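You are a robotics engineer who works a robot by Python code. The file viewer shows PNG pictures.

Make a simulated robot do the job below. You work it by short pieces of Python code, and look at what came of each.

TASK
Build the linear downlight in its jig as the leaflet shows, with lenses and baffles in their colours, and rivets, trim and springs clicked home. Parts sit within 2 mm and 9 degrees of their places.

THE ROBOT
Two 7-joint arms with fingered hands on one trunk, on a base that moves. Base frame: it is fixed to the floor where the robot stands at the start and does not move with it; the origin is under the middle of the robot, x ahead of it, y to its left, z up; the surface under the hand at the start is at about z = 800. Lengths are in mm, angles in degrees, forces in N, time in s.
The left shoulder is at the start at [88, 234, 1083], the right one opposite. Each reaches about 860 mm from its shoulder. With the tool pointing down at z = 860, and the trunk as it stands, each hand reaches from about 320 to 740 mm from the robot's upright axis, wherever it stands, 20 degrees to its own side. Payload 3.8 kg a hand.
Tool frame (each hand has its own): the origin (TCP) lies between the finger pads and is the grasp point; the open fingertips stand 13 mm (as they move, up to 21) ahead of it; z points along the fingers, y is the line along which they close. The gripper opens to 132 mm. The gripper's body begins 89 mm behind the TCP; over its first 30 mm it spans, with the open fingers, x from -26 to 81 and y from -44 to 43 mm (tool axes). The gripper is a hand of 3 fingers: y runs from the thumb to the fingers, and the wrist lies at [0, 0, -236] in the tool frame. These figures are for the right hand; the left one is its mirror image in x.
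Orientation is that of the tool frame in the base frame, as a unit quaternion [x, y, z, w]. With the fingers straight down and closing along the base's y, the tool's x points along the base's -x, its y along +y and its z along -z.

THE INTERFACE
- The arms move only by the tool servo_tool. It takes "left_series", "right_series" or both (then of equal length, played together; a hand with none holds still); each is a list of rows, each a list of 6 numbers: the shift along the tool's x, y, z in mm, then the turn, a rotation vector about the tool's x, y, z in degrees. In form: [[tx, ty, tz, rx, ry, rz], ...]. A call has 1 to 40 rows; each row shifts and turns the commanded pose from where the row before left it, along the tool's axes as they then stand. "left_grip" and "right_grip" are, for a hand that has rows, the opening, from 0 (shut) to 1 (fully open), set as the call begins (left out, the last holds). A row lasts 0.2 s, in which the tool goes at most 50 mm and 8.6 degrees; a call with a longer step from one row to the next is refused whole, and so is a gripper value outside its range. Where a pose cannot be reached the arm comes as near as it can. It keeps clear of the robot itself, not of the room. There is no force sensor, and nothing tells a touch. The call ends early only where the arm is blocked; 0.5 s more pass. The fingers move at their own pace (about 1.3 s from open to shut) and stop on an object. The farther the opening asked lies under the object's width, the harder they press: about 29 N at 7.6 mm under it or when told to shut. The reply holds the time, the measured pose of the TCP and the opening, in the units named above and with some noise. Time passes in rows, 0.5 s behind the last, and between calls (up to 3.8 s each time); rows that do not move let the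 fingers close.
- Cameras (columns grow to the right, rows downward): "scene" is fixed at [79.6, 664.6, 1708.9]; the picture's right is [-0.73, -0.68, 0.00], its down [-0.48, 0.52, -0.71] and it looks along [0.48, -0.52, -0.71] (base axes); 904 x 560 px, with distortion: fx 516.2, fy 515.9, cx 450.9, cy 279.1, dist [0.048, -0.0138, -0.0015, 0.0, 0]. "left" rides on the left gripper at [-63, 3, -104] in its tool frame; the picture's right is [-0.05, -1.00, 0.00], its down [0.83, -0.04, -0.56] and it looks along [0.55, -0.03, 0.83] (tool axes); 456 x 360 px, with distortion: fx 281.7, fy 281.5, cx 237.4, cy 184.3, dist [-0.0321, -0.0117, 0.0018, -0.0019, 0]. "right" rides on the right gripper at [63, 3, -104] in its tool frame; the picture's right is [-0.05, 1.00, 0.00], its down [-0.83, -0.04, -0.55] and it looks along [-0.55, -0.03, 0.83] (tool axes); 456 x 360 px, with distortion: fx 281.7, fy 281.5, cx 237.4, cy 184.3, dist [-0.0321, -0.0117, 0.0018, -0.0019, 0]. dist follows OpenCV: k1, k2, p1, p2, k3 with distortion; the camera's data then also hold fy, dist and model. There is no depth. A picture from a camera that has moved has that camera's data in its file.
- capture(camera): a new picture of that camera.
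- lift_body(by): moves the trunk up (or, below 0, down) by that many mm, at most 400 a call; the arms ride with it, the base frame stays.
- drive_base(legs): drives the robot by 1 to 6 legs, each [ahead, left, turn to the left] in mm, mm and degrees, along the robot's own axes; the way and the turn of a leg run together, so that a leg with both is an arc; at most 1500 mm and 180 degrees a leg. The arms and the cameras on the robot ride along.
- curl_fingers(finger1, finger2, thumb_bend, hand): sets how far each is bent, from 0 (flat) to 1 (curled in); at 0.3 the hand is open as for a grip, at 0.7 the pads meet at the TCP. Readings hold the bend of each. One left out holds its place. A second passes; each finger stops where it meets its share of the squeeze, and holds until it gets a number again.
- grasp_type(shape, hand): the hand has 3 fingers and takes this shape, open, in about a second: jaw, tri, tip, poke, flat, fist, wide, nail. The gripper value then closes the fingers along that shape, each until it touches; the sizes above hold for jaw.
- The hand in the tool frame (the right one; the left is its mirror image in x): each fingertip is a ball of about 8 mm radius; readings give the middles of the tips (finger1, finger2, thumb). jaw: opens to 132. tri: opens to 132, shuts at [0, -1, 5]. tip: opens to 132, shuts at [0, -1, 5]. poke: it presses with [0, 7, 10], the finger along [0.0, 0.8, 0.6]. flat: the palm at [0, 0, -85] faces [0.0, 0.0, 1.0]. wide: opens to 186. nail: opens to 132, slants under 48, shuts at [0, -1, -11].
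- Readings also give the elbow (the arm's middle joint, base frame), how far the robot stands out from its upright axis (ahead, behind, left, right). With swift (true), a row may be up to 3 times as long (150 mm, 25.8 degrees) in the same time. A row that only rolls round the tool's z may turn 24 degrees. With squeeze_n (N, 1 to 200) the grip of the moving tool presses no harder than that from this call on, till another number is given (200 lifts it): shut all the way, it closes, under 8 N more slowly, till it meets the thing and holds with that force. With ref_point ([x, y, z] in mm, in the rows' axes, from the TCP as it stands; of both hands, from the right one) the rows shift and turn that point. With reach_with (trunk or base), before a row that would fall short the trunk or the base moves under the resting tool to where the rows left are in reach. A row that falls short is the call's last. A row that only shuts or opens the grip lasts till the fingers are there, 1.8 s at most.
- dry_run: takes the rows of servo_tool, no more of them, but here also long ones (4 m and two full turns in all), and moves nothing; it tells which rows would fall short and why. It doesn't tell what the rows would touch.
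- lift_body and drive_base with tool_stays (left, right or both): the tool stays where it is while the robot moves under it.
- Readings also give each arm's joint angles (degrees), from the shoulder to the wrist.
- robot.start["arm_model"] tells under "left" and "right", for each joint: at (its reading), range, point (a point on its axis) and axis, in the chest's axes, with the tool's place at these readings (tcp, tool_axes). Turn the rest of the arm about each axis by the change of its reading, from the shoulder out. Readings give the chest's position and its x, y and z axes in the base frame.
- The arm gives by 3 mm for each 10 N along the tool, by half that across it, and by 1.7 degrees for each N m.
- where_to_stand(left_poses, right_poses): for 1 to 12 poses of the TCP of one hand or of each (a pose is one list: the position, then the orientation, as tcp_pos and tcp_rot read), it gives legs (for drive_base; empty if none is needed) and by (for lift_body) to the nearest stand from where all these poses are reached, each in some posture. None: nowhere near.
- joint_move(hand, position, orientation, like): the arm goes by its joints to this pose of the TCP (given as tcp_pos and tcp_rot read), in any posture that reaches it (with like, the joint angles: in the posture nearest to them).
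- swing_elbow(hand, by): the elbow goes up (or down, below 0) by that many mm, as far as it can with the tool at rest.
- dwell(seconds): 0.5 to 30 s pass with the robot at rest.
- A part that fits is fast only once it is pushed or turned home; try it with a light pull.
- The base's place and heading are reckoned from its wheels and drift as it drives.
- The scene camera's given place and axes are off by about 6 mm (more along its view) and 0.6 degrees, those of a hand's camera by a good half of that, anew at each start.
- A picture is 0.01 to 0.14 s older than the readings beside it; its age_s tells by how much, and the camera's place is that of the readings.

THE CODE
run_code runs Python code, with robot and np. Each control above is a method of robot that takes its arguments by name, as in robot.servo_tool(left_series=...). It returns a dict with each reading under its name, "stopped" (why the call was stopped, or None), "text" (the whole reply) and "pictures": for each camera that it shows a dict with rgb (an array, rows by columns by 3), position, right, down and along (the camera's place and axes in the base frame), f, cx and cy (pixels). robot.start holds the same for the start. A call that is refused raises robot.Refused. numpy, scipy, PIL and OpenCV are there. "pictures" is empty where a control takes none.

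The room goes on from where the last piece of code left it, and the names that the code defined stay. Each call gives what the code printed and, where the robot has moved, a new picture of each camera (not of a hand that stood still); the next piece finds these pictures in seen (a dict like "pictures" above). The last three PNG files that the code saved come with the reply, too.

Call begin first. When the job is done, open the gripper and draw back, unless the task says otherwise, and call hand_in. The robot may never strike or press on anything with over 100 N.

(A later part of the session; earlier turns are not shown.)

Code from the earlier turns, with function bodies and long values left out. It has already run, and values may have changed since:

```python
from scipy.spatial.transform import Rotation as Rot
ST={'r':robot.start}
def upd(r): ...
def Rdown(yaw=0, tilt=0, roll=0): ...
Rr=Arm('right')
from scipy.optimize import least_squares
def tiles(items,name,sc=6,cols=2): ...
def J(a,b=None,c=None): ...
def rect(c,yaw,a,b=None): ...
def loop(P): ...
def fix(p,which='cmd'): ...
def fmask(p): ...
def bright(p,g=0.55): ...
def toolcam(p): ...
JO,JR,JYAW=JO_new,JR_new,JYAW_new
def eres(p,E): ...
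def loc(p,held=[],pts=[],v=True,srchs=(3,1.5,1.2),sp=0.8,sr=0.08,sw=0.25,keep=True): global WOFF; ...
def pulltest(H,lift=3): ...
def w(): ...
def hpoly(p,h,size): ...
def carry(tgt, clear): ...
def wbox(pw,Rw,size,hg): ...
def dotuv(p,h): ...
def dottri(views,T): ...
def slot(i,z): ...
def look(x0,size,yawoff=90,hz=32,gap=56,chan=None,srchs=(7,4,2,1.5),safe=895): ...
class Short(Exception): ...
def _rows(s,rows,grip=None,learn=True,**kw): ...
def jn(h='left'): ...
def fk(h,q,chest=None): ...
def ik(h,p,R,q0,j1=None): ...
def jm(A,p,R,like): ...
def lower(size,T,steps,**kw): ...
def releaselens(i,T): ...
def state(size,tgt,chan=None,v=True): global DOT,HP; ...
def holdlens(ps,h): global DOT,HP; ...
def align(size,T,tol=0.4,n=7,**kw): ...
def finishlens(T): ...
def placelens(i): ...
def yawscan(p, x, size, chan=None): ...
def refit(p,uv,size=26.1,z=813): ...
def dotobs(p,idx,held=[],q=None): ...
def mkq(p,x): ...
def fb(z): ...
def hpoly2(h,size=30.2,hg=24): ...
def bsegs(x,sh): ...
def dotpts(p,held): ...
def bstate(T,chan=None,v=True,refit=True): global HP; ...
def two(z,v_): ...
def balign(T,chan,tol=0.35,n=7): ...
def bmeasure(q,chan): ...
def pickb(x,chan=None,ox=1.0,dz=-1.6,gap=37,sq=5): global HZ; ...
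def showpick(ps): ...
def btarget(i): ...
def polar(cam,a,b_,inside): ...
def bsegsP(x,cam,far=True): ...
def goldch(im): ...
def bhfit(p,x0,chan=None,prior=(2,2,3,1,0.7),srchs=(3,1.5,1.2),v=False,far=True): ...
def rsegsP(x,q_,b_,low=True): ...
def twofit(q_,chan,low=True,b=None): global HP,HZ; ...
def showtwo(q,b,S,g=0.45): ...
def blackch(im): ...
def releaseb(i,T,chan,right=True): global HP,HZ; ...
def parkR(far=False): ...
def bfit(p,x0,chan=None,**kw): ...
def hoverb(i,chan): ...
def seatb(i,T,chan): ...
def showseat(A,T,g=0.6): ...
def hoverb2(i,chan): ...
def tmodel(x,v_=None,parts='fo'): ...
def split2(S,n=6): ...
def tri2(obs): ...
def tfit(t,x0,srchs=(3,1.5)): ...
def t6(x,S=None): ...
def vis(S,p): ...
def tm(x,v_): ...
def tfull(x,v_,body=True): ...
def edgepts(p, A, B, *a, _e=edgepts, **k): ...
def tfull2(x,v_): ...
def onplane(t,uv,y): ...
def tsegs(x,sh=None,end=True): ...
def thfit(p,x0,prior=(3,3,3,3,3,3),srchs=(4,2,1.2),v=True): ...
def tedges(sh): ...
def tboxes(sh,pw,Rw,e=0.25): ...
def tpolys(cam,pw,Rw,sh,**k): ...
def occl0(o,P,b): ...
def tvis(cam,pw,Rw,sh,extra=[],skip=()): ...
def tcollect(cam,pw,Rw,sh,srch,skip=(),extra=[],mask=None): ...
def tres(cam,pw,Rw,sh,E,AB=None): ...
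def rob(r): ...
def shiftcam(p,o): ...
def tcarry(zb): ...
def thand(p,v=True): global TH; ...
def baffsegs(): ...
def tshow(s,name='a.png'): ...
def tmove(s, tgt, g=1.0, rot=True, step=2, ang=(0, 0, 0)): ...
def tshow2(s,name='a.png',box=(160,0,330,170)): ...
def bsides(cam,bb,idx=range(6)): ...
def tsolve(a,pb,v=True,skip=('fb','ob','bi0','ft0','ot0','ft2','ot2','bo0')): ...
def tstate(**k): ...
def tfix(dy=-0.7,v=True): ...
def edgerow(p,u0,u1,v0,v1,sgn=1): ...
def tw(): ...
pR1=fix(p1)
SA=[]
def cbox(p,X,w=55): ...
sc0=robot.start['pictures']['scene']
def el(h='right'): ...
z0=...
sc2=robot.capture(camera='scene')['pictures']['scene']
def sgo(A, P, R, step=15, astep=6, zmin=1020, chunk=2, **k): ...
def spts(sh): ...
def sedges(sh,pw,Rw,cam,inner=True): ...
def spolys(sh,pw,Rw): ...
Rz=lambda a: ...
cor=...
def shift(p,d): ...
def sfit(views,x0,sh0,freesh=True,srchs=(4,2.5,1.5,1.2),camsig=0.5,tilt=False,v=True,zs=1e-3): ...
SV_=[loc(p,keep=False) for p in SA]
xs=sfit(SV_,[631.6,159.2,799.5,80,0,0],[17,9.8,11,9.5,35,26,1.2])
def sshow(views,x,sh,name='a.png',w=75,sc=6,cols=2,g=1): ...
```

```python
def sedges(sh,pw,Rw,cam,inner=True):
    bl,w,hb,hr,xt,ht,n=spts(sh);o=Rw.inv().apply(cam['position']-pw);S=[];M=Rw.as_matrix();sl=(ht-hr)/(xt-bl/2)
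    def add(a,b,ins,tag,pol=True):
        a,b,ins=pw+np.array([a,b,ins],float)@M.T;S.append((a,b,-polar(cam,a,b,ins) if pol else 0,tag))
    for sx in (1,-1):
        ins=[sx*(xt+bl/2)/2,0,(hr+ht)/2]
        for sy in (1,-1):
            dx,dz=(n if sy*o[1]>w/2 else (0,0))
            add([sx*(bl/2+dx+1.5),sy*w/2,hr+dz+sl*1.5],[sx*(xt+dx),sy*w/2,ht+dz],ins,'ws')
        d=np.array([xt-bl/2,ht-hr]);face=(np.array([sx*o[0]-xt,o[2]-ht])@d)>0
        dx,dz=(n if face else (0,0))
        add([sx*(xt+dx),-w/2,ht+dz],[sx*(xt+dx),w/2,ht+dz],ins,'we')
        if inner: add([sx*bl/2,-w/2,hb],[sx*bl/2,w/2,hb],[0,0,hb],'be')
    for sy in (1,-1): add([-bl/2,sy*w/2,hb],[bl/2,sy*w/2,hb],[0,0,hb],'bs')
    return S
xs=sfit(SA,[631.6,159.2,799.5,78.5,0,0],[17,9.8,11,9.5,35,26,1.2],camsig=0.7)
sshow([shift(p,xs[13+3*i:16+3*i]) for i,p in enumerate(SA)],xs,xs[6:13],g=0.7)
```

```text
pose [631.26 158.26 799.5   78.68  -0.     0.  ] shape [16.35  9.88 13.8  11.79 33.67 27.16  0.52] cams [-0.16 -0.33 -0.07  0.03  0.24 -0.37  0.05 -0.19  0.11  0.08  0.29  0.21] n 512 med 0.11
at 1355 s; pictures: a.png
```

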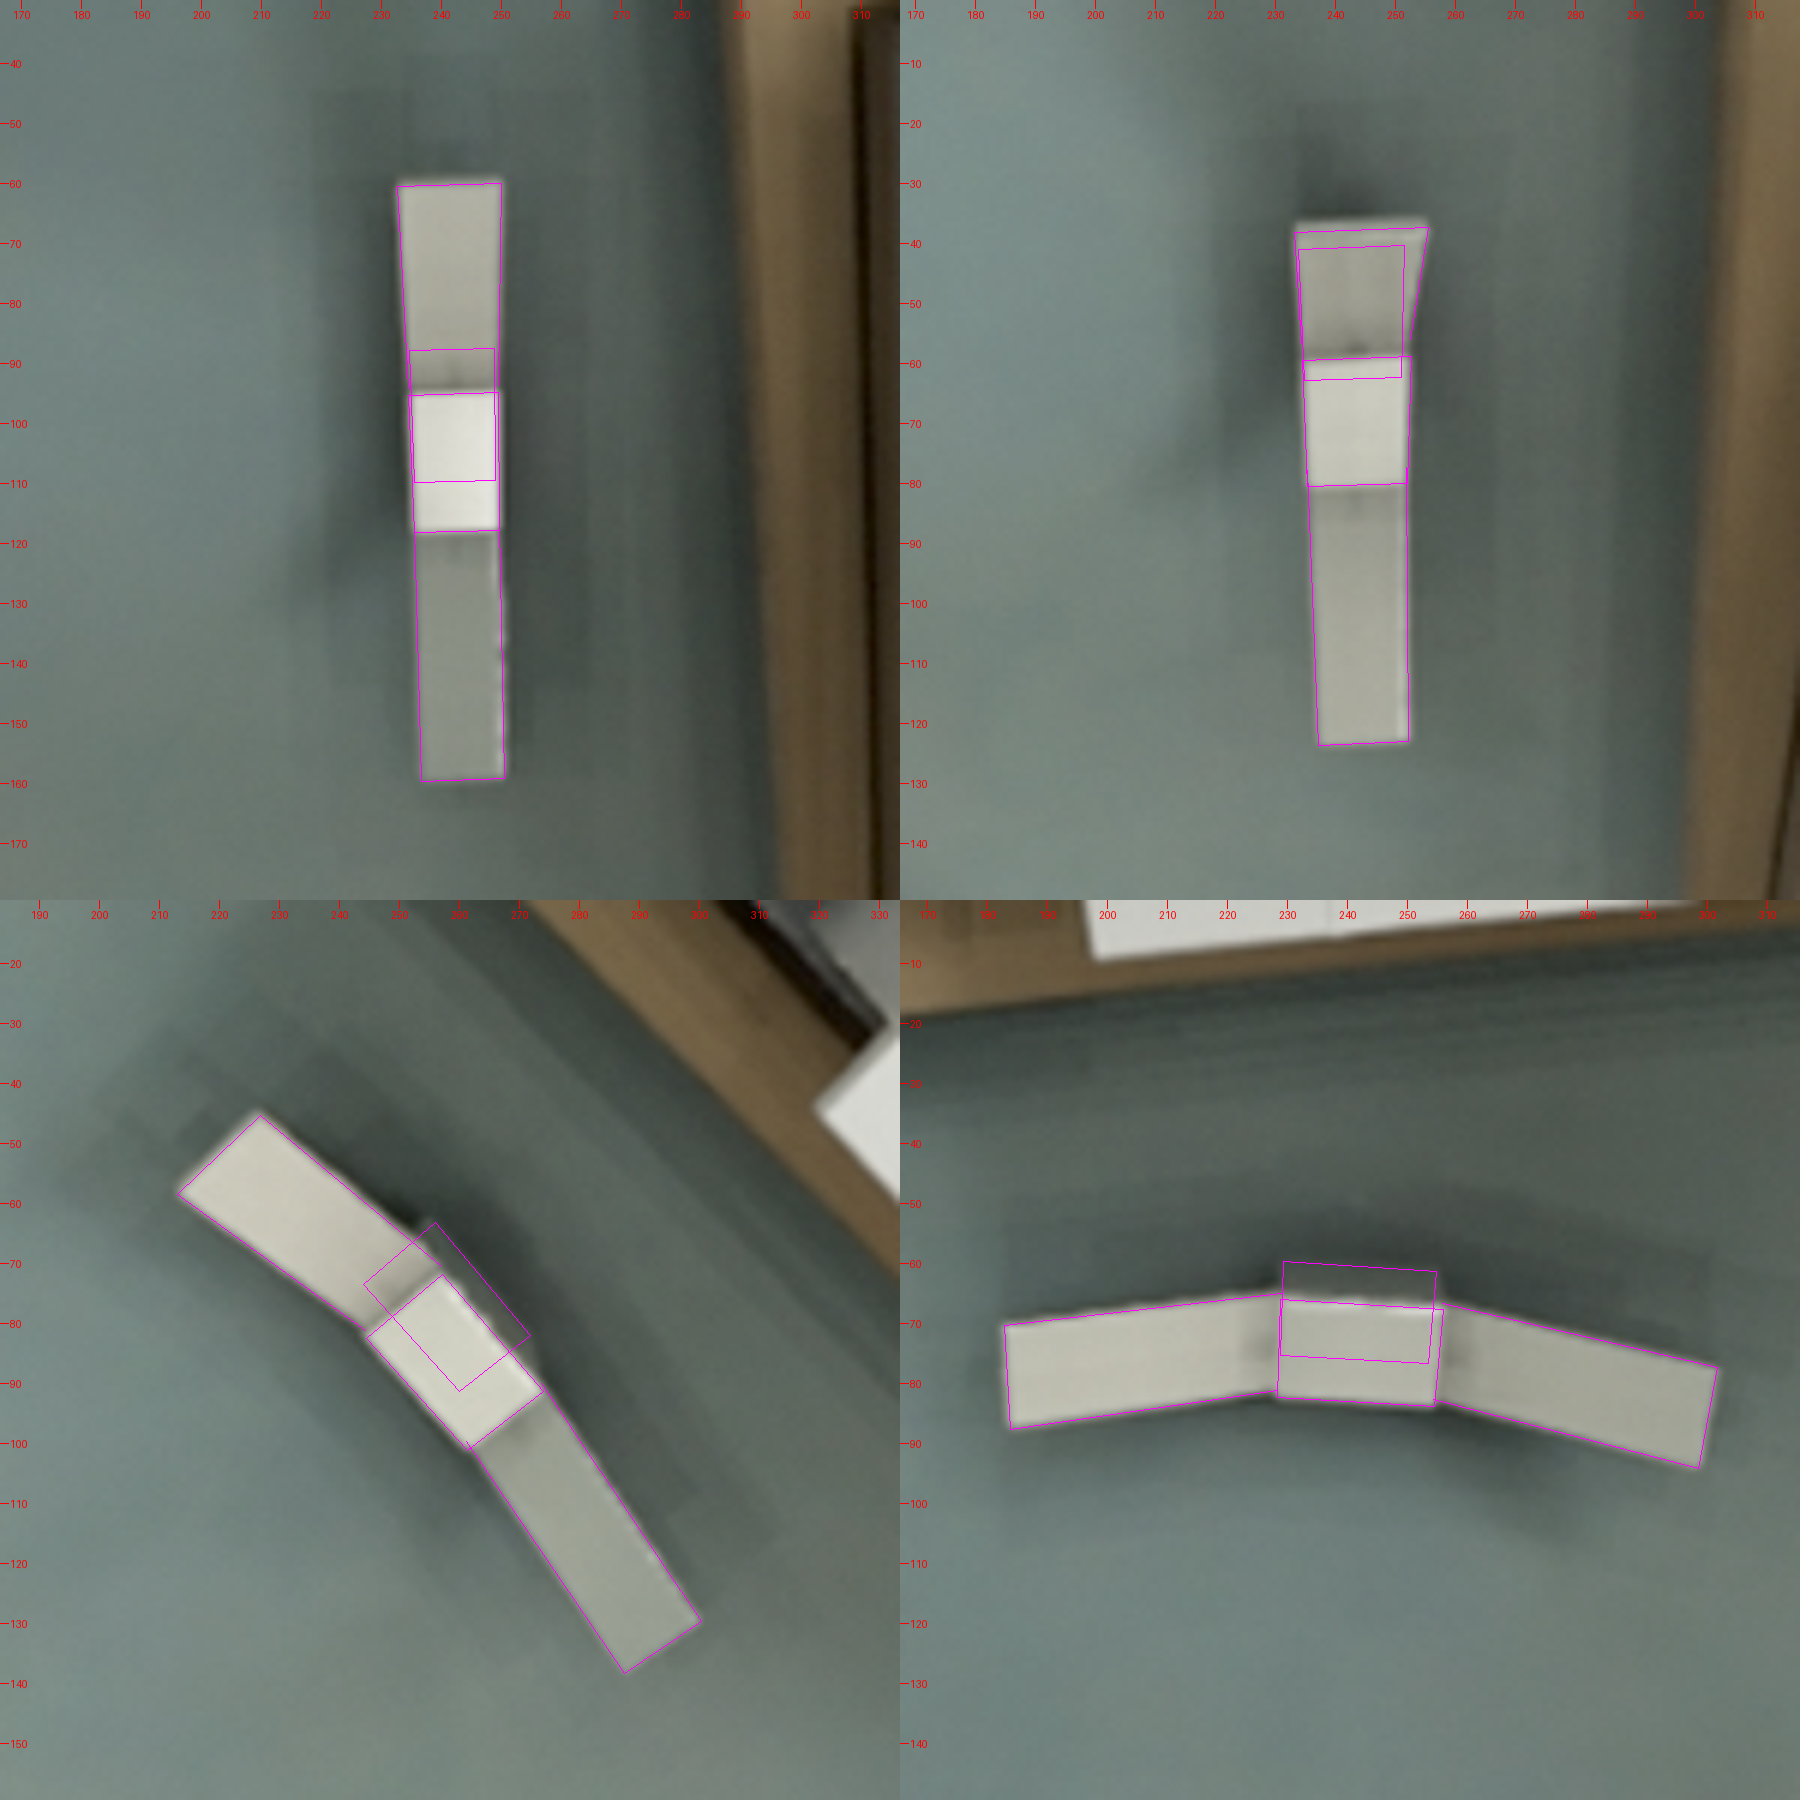

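```python
SSH=np.array([16.35,9.88,13.8,11.79,33.6,27.16,1.1])
def gpose(x,hand,dz=0):
    # tool pose for the pinch thumb + inner finger on a spring at x (heading x[3] points from thumb to finger)
    sg=1 if hand=='right' else -1
    psi=x[3]-90+sg*8.1
    return np.array([x[0],x[1],x[2]+26.1+4.0+dz])-Rz(psi).apply([sg*6,-0.5,0]),Rdown(psi)
xA=xs[:6].copy()
P_,R_=gpose(xA,'right',30)
print(P_,Rr.dry(P_,R_))
sgo(Rr,[625,130,915],Rdown(20,-3))
Rr.grip(82,3,squeeze_n=200)
sgo(Rr,P_,R_,step=10)
pa=fix(Rr.snap())
xs1=sfit([pa],xA,SSH,freesh=False,camsig=1e-3,zs=2)
sshow([pa],xs1,SSH,w=130,sc=4,g=0.7)
```

```text
[625.3 159.1 859.6] every row is in reach
r cmd [625.1  129.99 914.96] meas-cmd [ 0.3   0.01 -0.36] rot [ 0.08 -0.11 -0.16] gap 131.2 t 1359.8
[145.1, 7.4, -95.0, 68.4, -61.0, 74.9, 155.6] [564.0, -163.3, 1200.8]
gap 82.2 [[11.9, 48.7, 4.9], [-11.6, 48.1, 4.9], [0.2, -50.3, 5.4]]
r cmd [625.31 159.16 859.5 ] meas-cmd [ 0.39  0.54 -1.  ] rot [ 0.11 -0.    0.22] gap 82.4 t 1364.8
[140.8, -2.8, -99.3, 54.4, -57.9, 74.5, 172.6] [548.1, -122.5, 1159.9]
pose [631.74 157.17 799.79  78.35  -0.     0.  ] shape [16.35  9.88 13.8  11.79 33.6  27.16  1.1 ] cams [-0.  0. -0.] n 151 med 0.18
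at 1365 s; pictures: scene, right, a.png
```

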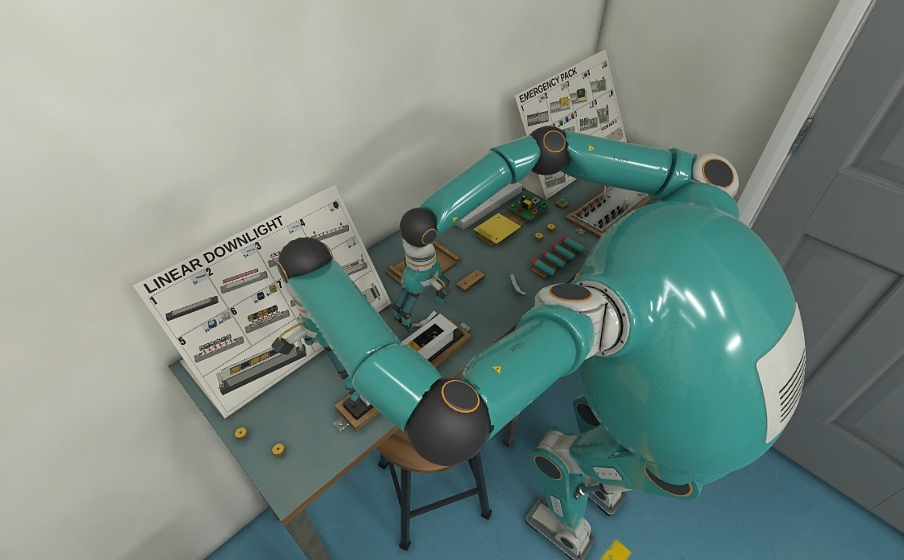

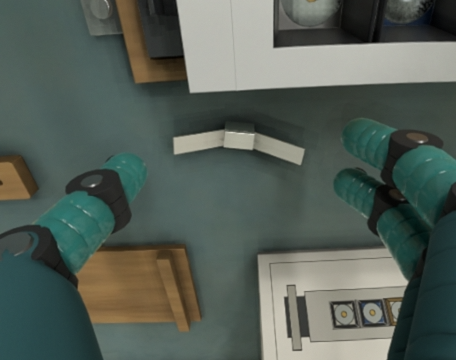

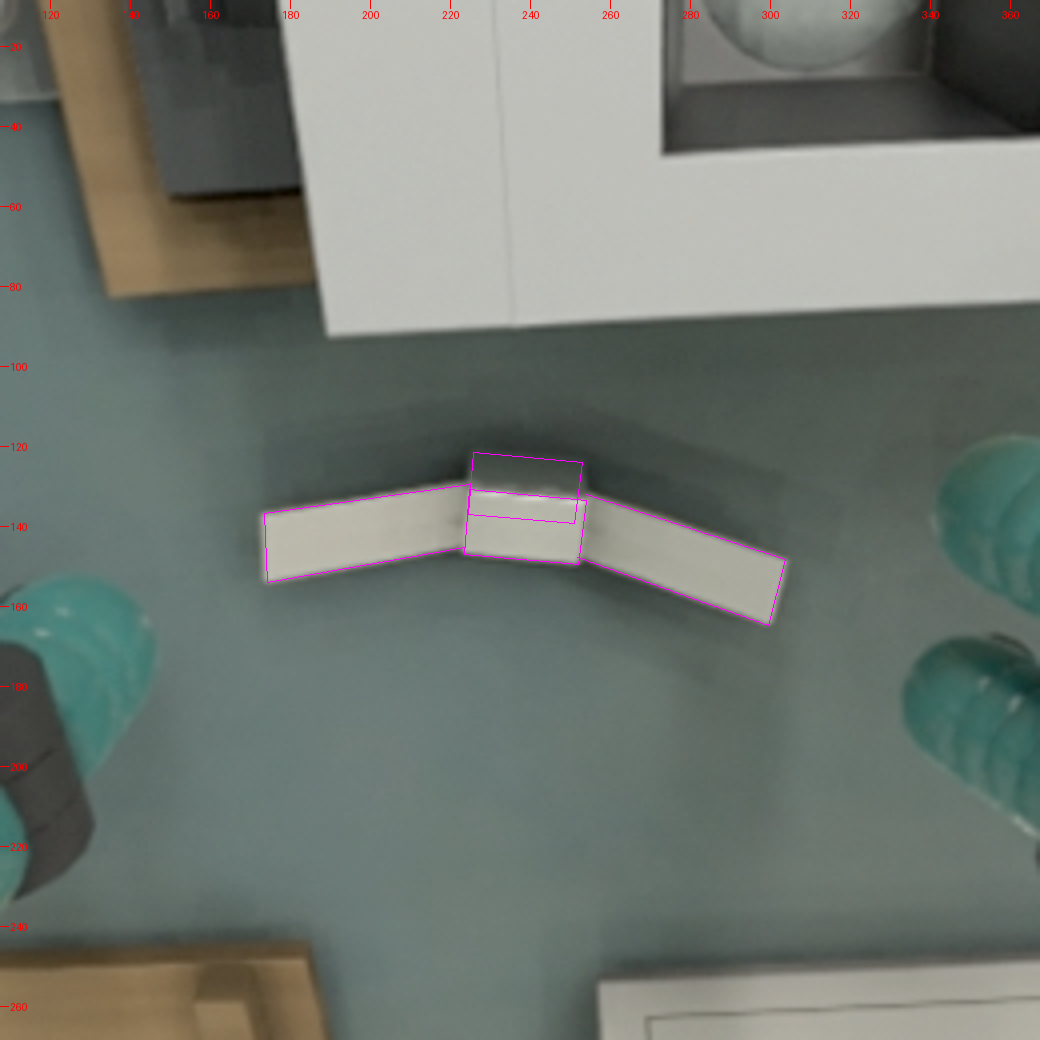

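```python
xA=xs1[:6].copy()
P_,R_=gpose(xA,'right',0)
print(Rr.dry(P_,R_))
sgo(Rr,P_+[0,0,12],R_,step=6)
sgo(Rr,P_,R_,step=4)
pa=fix(Rr.snap())
xs1=sfit([pa],xA,SSH,freesh=False,camsig=1e-3,zs=2)
print('wanted',gpose(xs1,'right')[0]-Rr.p)
def balls(p):
    out=[]
    for t_ in p['tips']:
        c=p['cmd'][0]+p['cmd'][1].apply(t_);d=c-p['position'];d/=np.linalg.norm(d);e1=np.cross(d,[0,0,1.]);e1/=np.linalg.norm(e1);e2=np.cross(d,e1)
        out.append([c+8*(np.cos(a)*e1+np.sin(a)*e2) for a in np.linspace(0,2*np.pi,25)]);out.append([c])
    return out
def sshow1(p,x,name='a.png',box=(100,80,380,260),sc=5,g=0.7):
    tiles([(bright(p,g),box,spolys(SSH,x[:3],Rot.from_euler('ZYX',x[3:6],degrees=True))+balls(p))],name,sc,1)
sshow1(pa,xs1)
```

```text
every row is in reach
r cmd [625.91 158.05 841.82] meas-cmd [ 1.29  0.05 -0.82] rot [ 0.11 -0.1   0.  ] gap 82.4 t 1367.0
[141.2, -3.3, -102.5, 55.1, -55.7, 71.7, 172.7] [547.1, -120.2, 1152.4]
r cmd [625.67 158.   829.81] meas-cmd [-1.17 -0.6  -1.01] rot [ 0.12 -0.01  0.21] gap 82.4 t 1368.4
[140.2, -3.8, -103.3, 55.3, -56.2, 70.7, 173.0] [549.6, -116.2, 1149.4]
pose [631.8  157.97 799.31  78.51  -0.     0.  ] shape [16.35  9.88 13.8  11.79 33.6  27.16  1.1 ] cams [ 0. -0.  0.] n 175 med 0.19
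wanted [ 0.17  0.83 -0.4 ]
at 1369 s; pictures: scene, right, a.png
```

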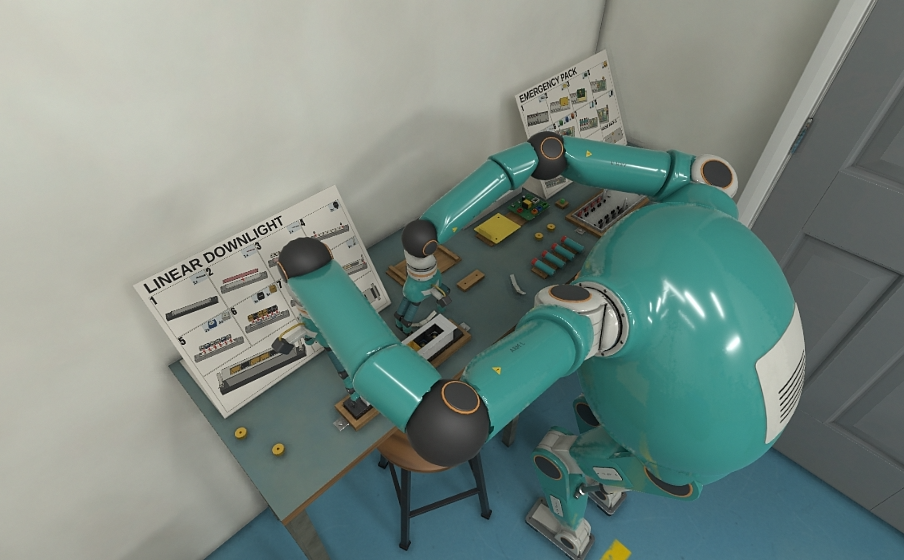

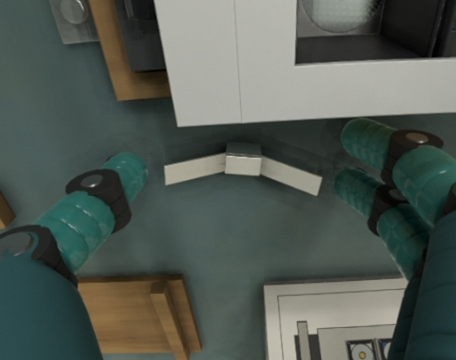

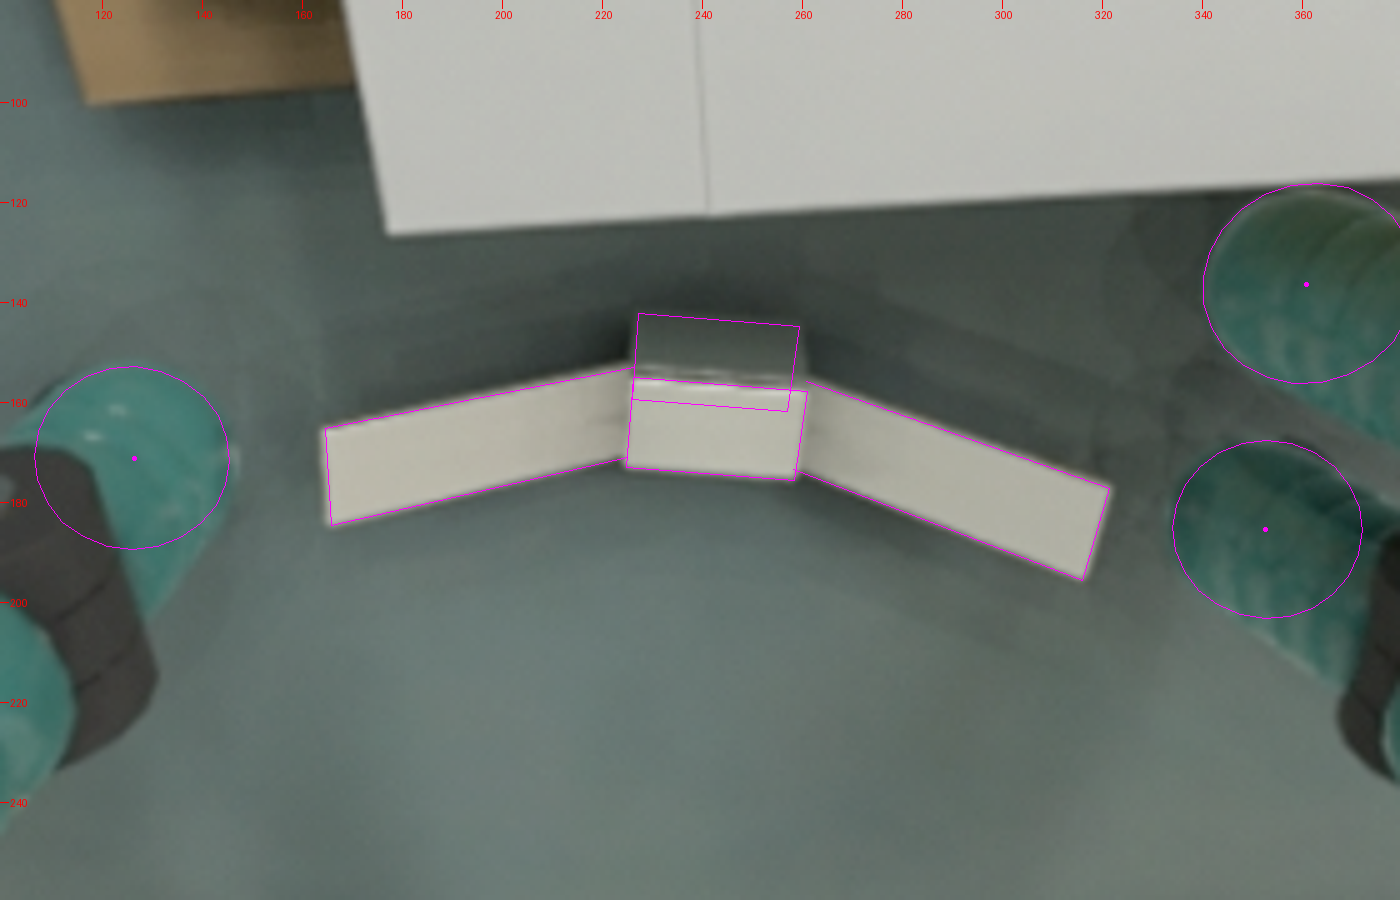

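```python
Rr.go(Rr.p+[0,0.6,-0.3],q=True,learn=False)
Rr.grip(72,3,squeeze_n=5)
Rr.grip(61,5,squeeze_n=5)
pa=fix(Rr.snap())
xs2=sfit([pa],xs1[:6],SSH,freesh=False,camsig=1e-3,zs=2,tilt=True)
print(ST['r']['right_bend'],pa['tips'])
sshow1(pa,xs2)
```

```text
gap 71.4 [[11.1, 43.0, 4.5], [-11.9, 42.9, 5.3], [-0.4, -45.7, 3.8]]
gap 60.5 [[11.9, 35.7, 4.9], [-12.1, 40.0, 5.1], [-0.1, -39.9, 4.1]]
pose [633.   158.84 797.88  78.71  -0.25  -0.05] shape [16.35  9.88 13.8  11.79 33.6  27.16  1.1 ] cams [-0. -0.  0.] n 163 med 0.18
[0.53, 0.51, 0.51] [[11.9, 35.7, 4.9], [-12.1, 40.0, 5.1], [-0.1, -39.9, 4.1]]
at 1373 s; pictures: scene, right, a.png
```

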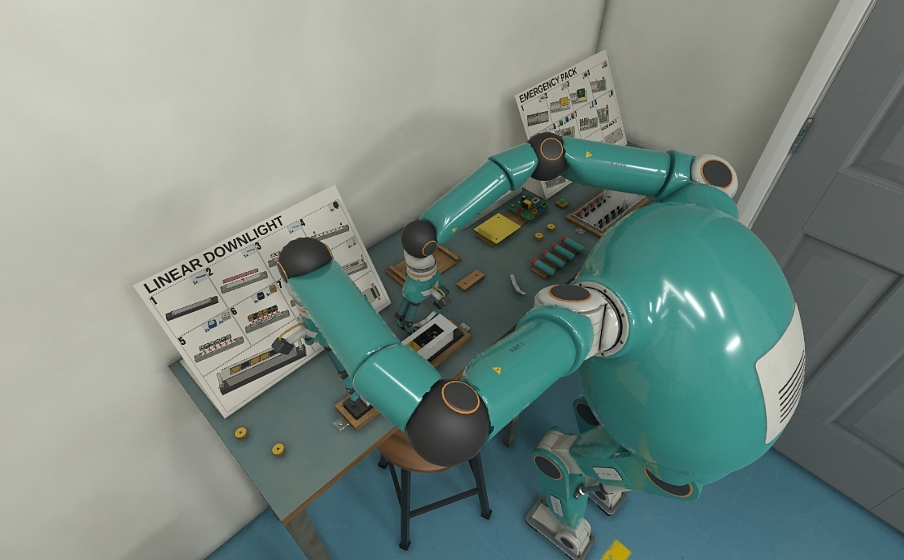

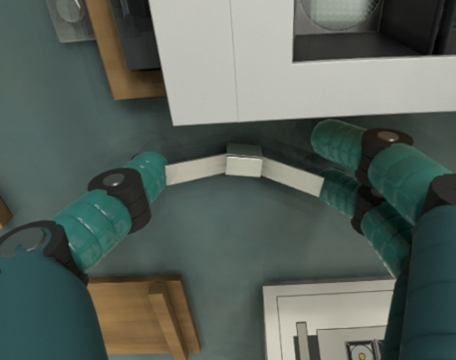

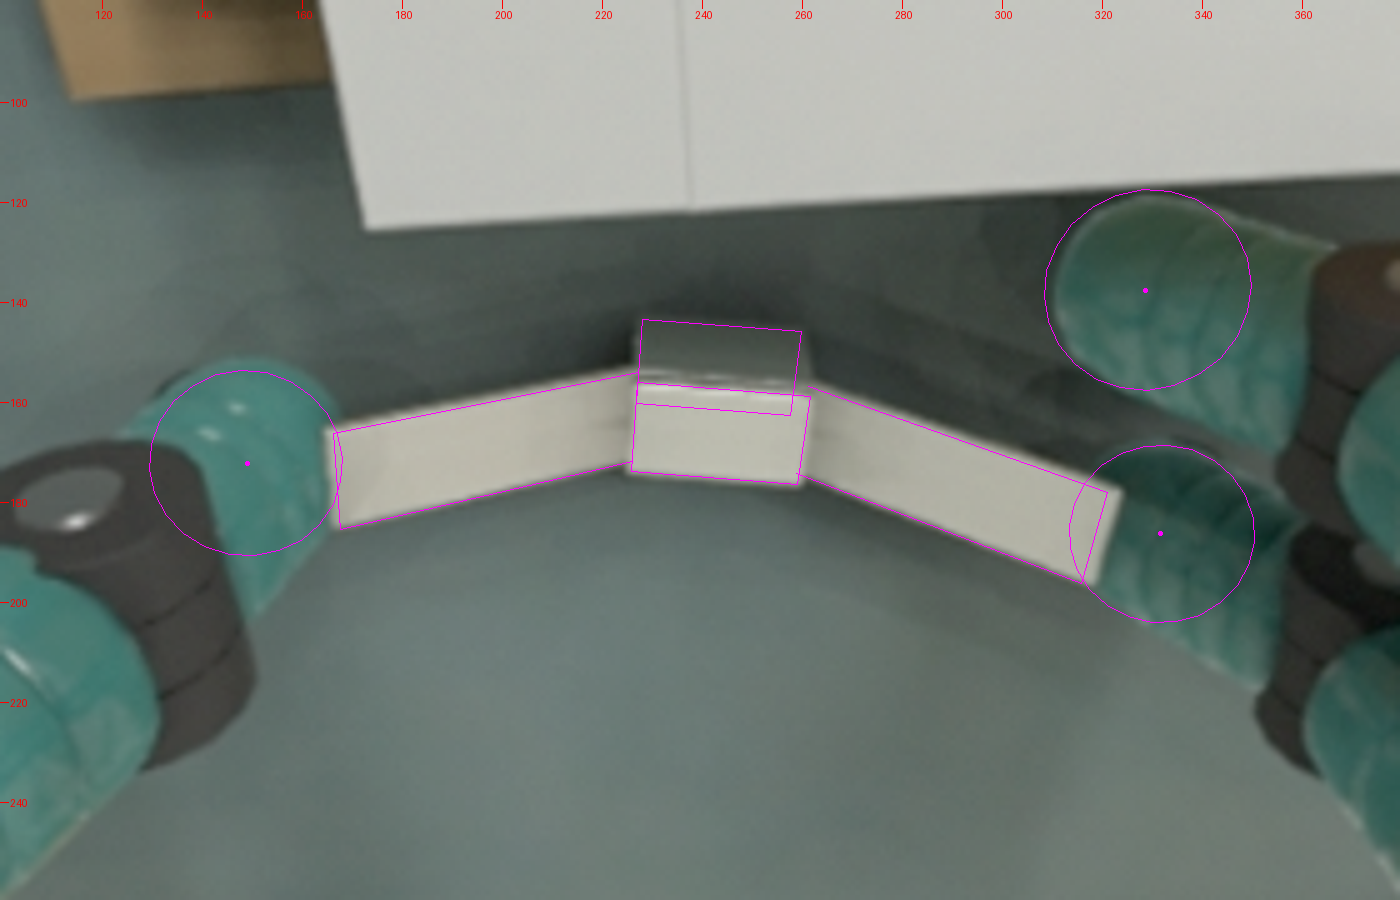

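```python
def redch(rgb): return rgb[...,0].astype(float)
imgs=[pa]
for dz in (3,7):
    Rr.go(Rr.p+[0,0,dz],q=True,learn=False,step=1.5);imgs.append(fix(Rr.snap()));print(imgs[-1]['tips'])
tiles([(bright(p,0.7),(130,110,360,230)) for p in imgs],'a.png',4,2)
```

```text
[[11.9, 35.7, 4.9], [-12.1, 40.0, 5.1], [-0.1, -39.9, 4.1]]
[[11.9, 35.7, 4.9], [-12.1, 40.0, 5.1], [-0.1, -39.9, 4.1]]
at 1376 s; pictures: scene, right, a.png
```

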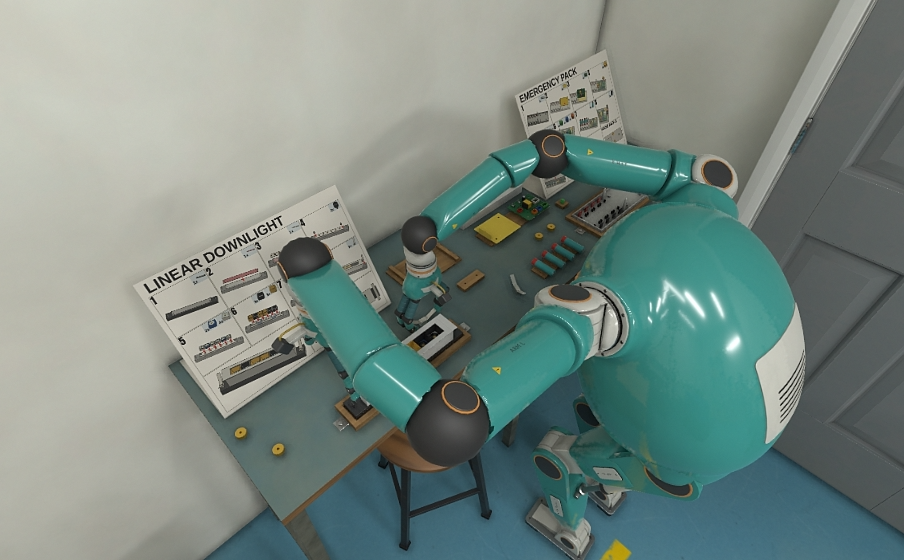

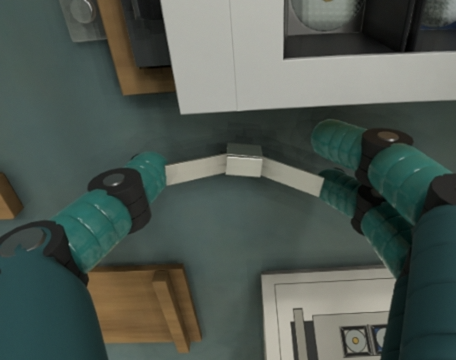

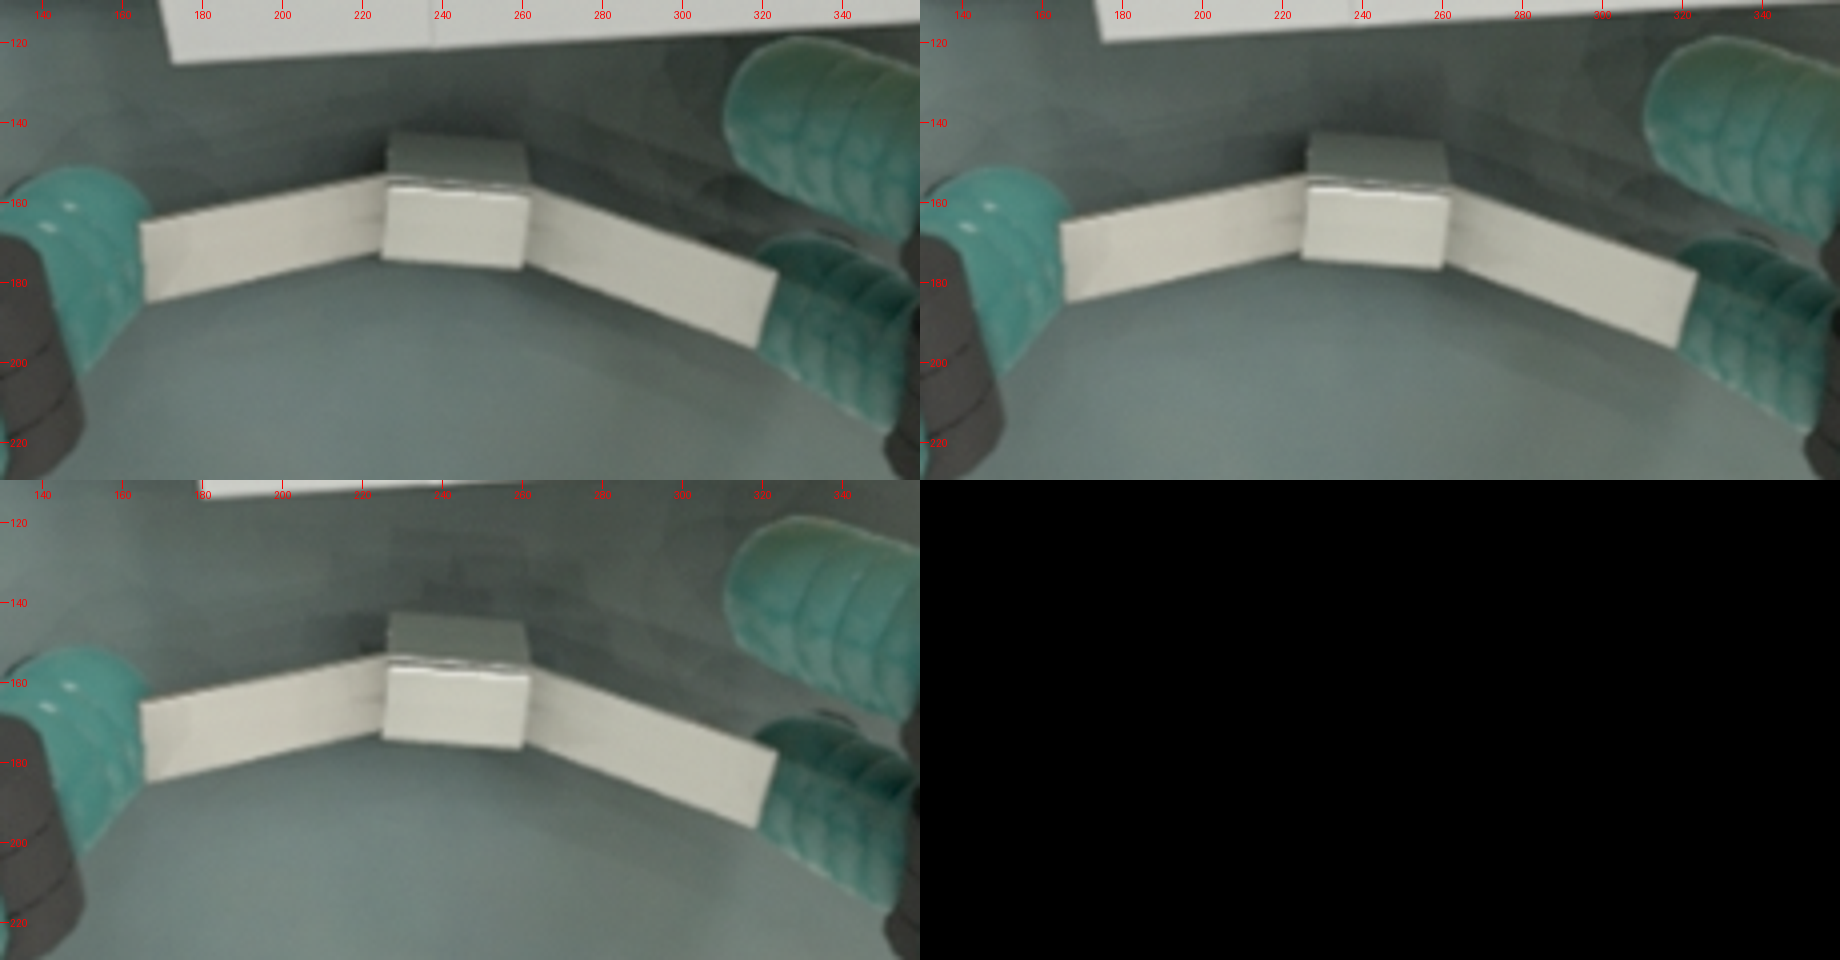

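```python
def SP(x): return np.array(x[:3]),Rot.from_euler('ZYX',x[3:6],degrees=True)
def shand(p,x0,v=True,srchs=(3,2,1.5),sg=(3,3,3,5,5,8)):
    # spring pose in the hand-fixed frame (tool at the origin, yaw 90)
    q=toolcam(p);x=np.array(x0,float);x0=x.copy()
    for sr in srchs:
        E=[]
        for j,s_ in enumerate(sedges(SSH,*SP(x),q)):
            e=edgepts(q,s_[0],s_[1],sr,trim=0.13,pol=s_[2],chan=redch)
            if e:E.append((j,np.array([k[0] for k in e]),np.array([k[1] for k in e]),s_[3]))
        def f(x):
            M=sedges(SSH,*SP(x),q);r=[]
            for j,ss,uv,tg in E:
                A,B=M[j][:2];r.append(eres(q,[A+np.outer(ss,B-A),np.tile((B-A)/np.linalg.norm(B-A),(len(ss),1)),uv])*(1 if tg!='bs' else 1))
            f.rs=r;f.r=np.concatenate(r);return np.r_[rob(f.r),(x-x0)/np.array(sg)]
        s=least_squares(f,x);x=s.x;f(x)
    if v:print('in hand',x,'n',len(f.r),[(e[3],round(float(np.median(r)),2)) for e,r in zip(E,f.rs)])
    return x
def W2H(p,x):
    G=p['cmd'][1]*Rdown(90).inv();pw,Rw=SP(x);return np.r_[G.inv().apply(pw-p['cmd'][0]),(G.inv()*Rw).as_euler('ZYX',degrees=True)]
def SH2W(tool,xh):
    G=tool[1]*Rdown(90).inv();ph,Rh=SP(xh);return tool[0]+G.apply(ph),G*Rh
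xh0=W2H(imgs[0],xs1[:6]);print('before the grip',xh0)
for p in imgs: xh=shand(p,xh0)
Rr.go([Rr.p[0],Rr.p[1],870],q=True,step=5);jn('right')
Rr.go([Rr.p[0],Rr.p[1]-10,915],q=True,step=8);jn('right')
RP=Rdown(90+JYAW+180-xh[3]);print(90+JYAW+180-xh[3])
print(Rr.dry(J(0,-150,80),RP))
sgo(Rr,J(0,-150,80),RP,step=10,astep=6,chunk=4)
pa=fix(Rr.snap());xh=shand(pa,xh)
```

```text
before the grip [  0.25   6.16 -30.2  172.04  -0.    -0.01]
in hand [ -0.91   6.02 -29.69 171.95  -0.01   0.67] n 185 [('ws', -0.39), ('ws', 0.19), ('we', -0.29), ('be', 0.01), ('ws', 0.25), ('ws', -0.28), ('we', -0.02), ('be', 0.38), ('bs', 0.23), ('bs', -0.15)]
in hand [ -0.93   5.99 -29.69 172.    -0.09   0.81] n 184 [('ws', -0.32), ('ws', 0.21), ('we', -0.27), ('be', 0.0), ('ws', 0.26), ('ws', -0.28), ('we', -0.03), ('be', 0.38), ('bs', 0.24), ('bs', -0.18)]
in hand [ -1.     6.   -29.75 172.07  -0.29   0.97] n 183 [('ws', -0.28), ('ws', 0.29), ('we', -0.3), ('be', 0.07), ('ws', 0.26), ('ws', -0.28), ('we', -0.04), ('be', 0.37), ('bs', 0.23), ('bs', -0.19)]
[143.5, -2.2, -100.8, 54.8, -54.5, 74.3, 172.2] [545.2, -124.9, 1170.0]
[147.7, 1.8, -99.7, 57.6, -51.4, 76.7, 171.7] [543.2, -139.7, 1200.1]
95.14529650265447
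every row is in reach
r cmd [561.06 118.47 911.61] meas-cmd [-0.46 -0.17 -0.61] rot [ 0.24 -0.06  0.04] gap 60.5 t 1385.4
[142.3, 9.6, -87.1, 80.5, -66.1, 77.8, 92.2] [571.3, -178.8, 1198.2]
in hand [ -1.27   5.62 -29.57 172.54  -1.09   2.48] n 184 [('ws', -0.34), ('ws', 0.61), ('we', -0.48), ('be', 0.1), ('ws', 0.24), ('ws', -0.8), ('we', -0.05), ('be', 0.23), ('bs', -0.13), ('bs', -0.08)]
at 1386 s; pictures: scene, right
```

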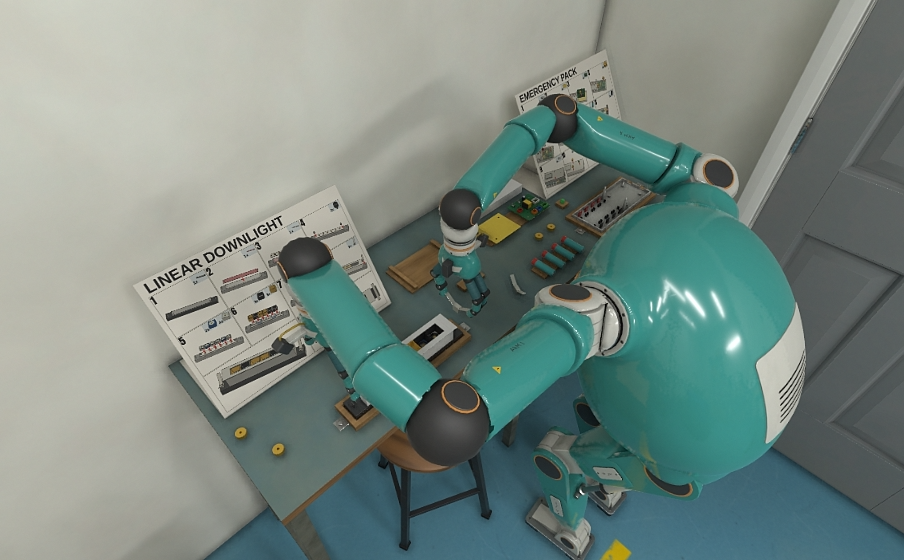

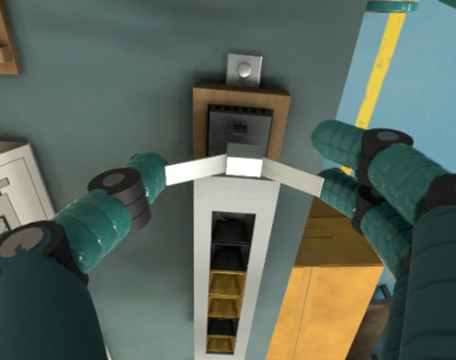

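```python
XH=np.array([-0.95,6.0,-29.7,172.0,-0.1,0.3])
def held(tool,xh):
    pw,Rw=SH2W(tool,xh);M=Rw.as_matrix()
    return [(pw+Rw.apply([0,0,7]),M,np.array([8.5,5.2,7])),]+[(pw+Rw.apply([s_*21,0,19.5]),(Rw*Rot.from_euler('y',-s_*31,degrees=True)).as_matrix(),np.array([16,5.5,1.5])) for s_ in (1,-1)]
def stool(xh,tgt,yaw=180):
    # tool pose that puts the spring's foot at tgt (jig frame), across the jig
    R=Rdown(90+JYAW+yaw-xh[3]);G=R*Rdown(90).inv();return J(tgt)-G.apply(xh[:3]),R
P_,R_=stool(XH,[0,-135.8,30])
sgo(Rr,P_,R_,step=6,chunk=4)
pa=Rr.snap();qa=loc(pa,held(pa['cmd'],XH));xh=shand(pa,XH)
q1=loc(pR1,keep=False)
def tabpoly(y=-135.8,x=0,w=10,t=2,z1=5.8):
    f=y+np.sign(y)*t/2;b=y-np.sign(y)*t/2
    return [[J(x-w/2,f,-6.2),J(x+w/2,f,-6.2),J(x+w/2,f,z1),J(x-w/2,f,z1),J(x-w/2,f,-6.2)],[J(x-w/2,f,z1),J(x-w/2,b,z1),J(x+w/2,b,z1),J(x+w/2,f,z1)]]
basep=[loop(rect(J(0,0,-6.2),JYAW,42.16,289.9))]
def endp(s_): return [[J(-21.08,s_*116,-6.2),J(-21.08,s_*144.95,-6.2),J(21.08,s_*144.95,-6.2),J(21.08,s_*116,-6.2)],[J(-19.5,s_*115.4,-6.2),J(19.5,s_*115.4,-6.2)],[J(-26,s_*121.9,36.3),J(26,s_*121.9,36.3)]]
tiles([(bright(q1,0.5),(140,0,340,200),tabpoly()+endp(-1)),(bright(qa,0.6),(140,40,340,240),tabpoly()+endp(-1)+spolys(SSH,*SH2W(qa['tool'],XH)))],'a.png',5,2)
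```

```text
r cmd [563.26 126.76 891.29] meas-cmd [ 0.04 -0.46 -1.19] rot [ 0.31  0.02 -0.03] gap 60.5 t 1387.1
[140.7, 7.4, -88.4, 78.5, -67.3, 76.5, 91.8] [570.6, -166.9, 1184.2]
loc r [ 0.43 -0.56 -1.05 -0.01 -0.   -0.09] wood [-0.12 -0.09  0.04] sd [0.15 0.16 0.31] n 174 med 0.08
in hand [ -1.18   5.69 -29.5  172.3   -0.75   2.16] n 183 [('ws', -0.26), ('ws', 0.52), ('we', -0.43), ('be', 0.06), ('ws', 0.23), ('ws', -0.55), ('we', -0.03), ('be', 0.31), ('bs', -0.08), ('bs', -0.08)]
loc r [ 0.88  0.58 -0.62 -0.03 -0.   -0.05] wood [-0.05 -0.09  0.05] sd [0.1  0.8  0.06] n 155 med 0.1
at 1388 s; pictures: scene, right, a.png
```

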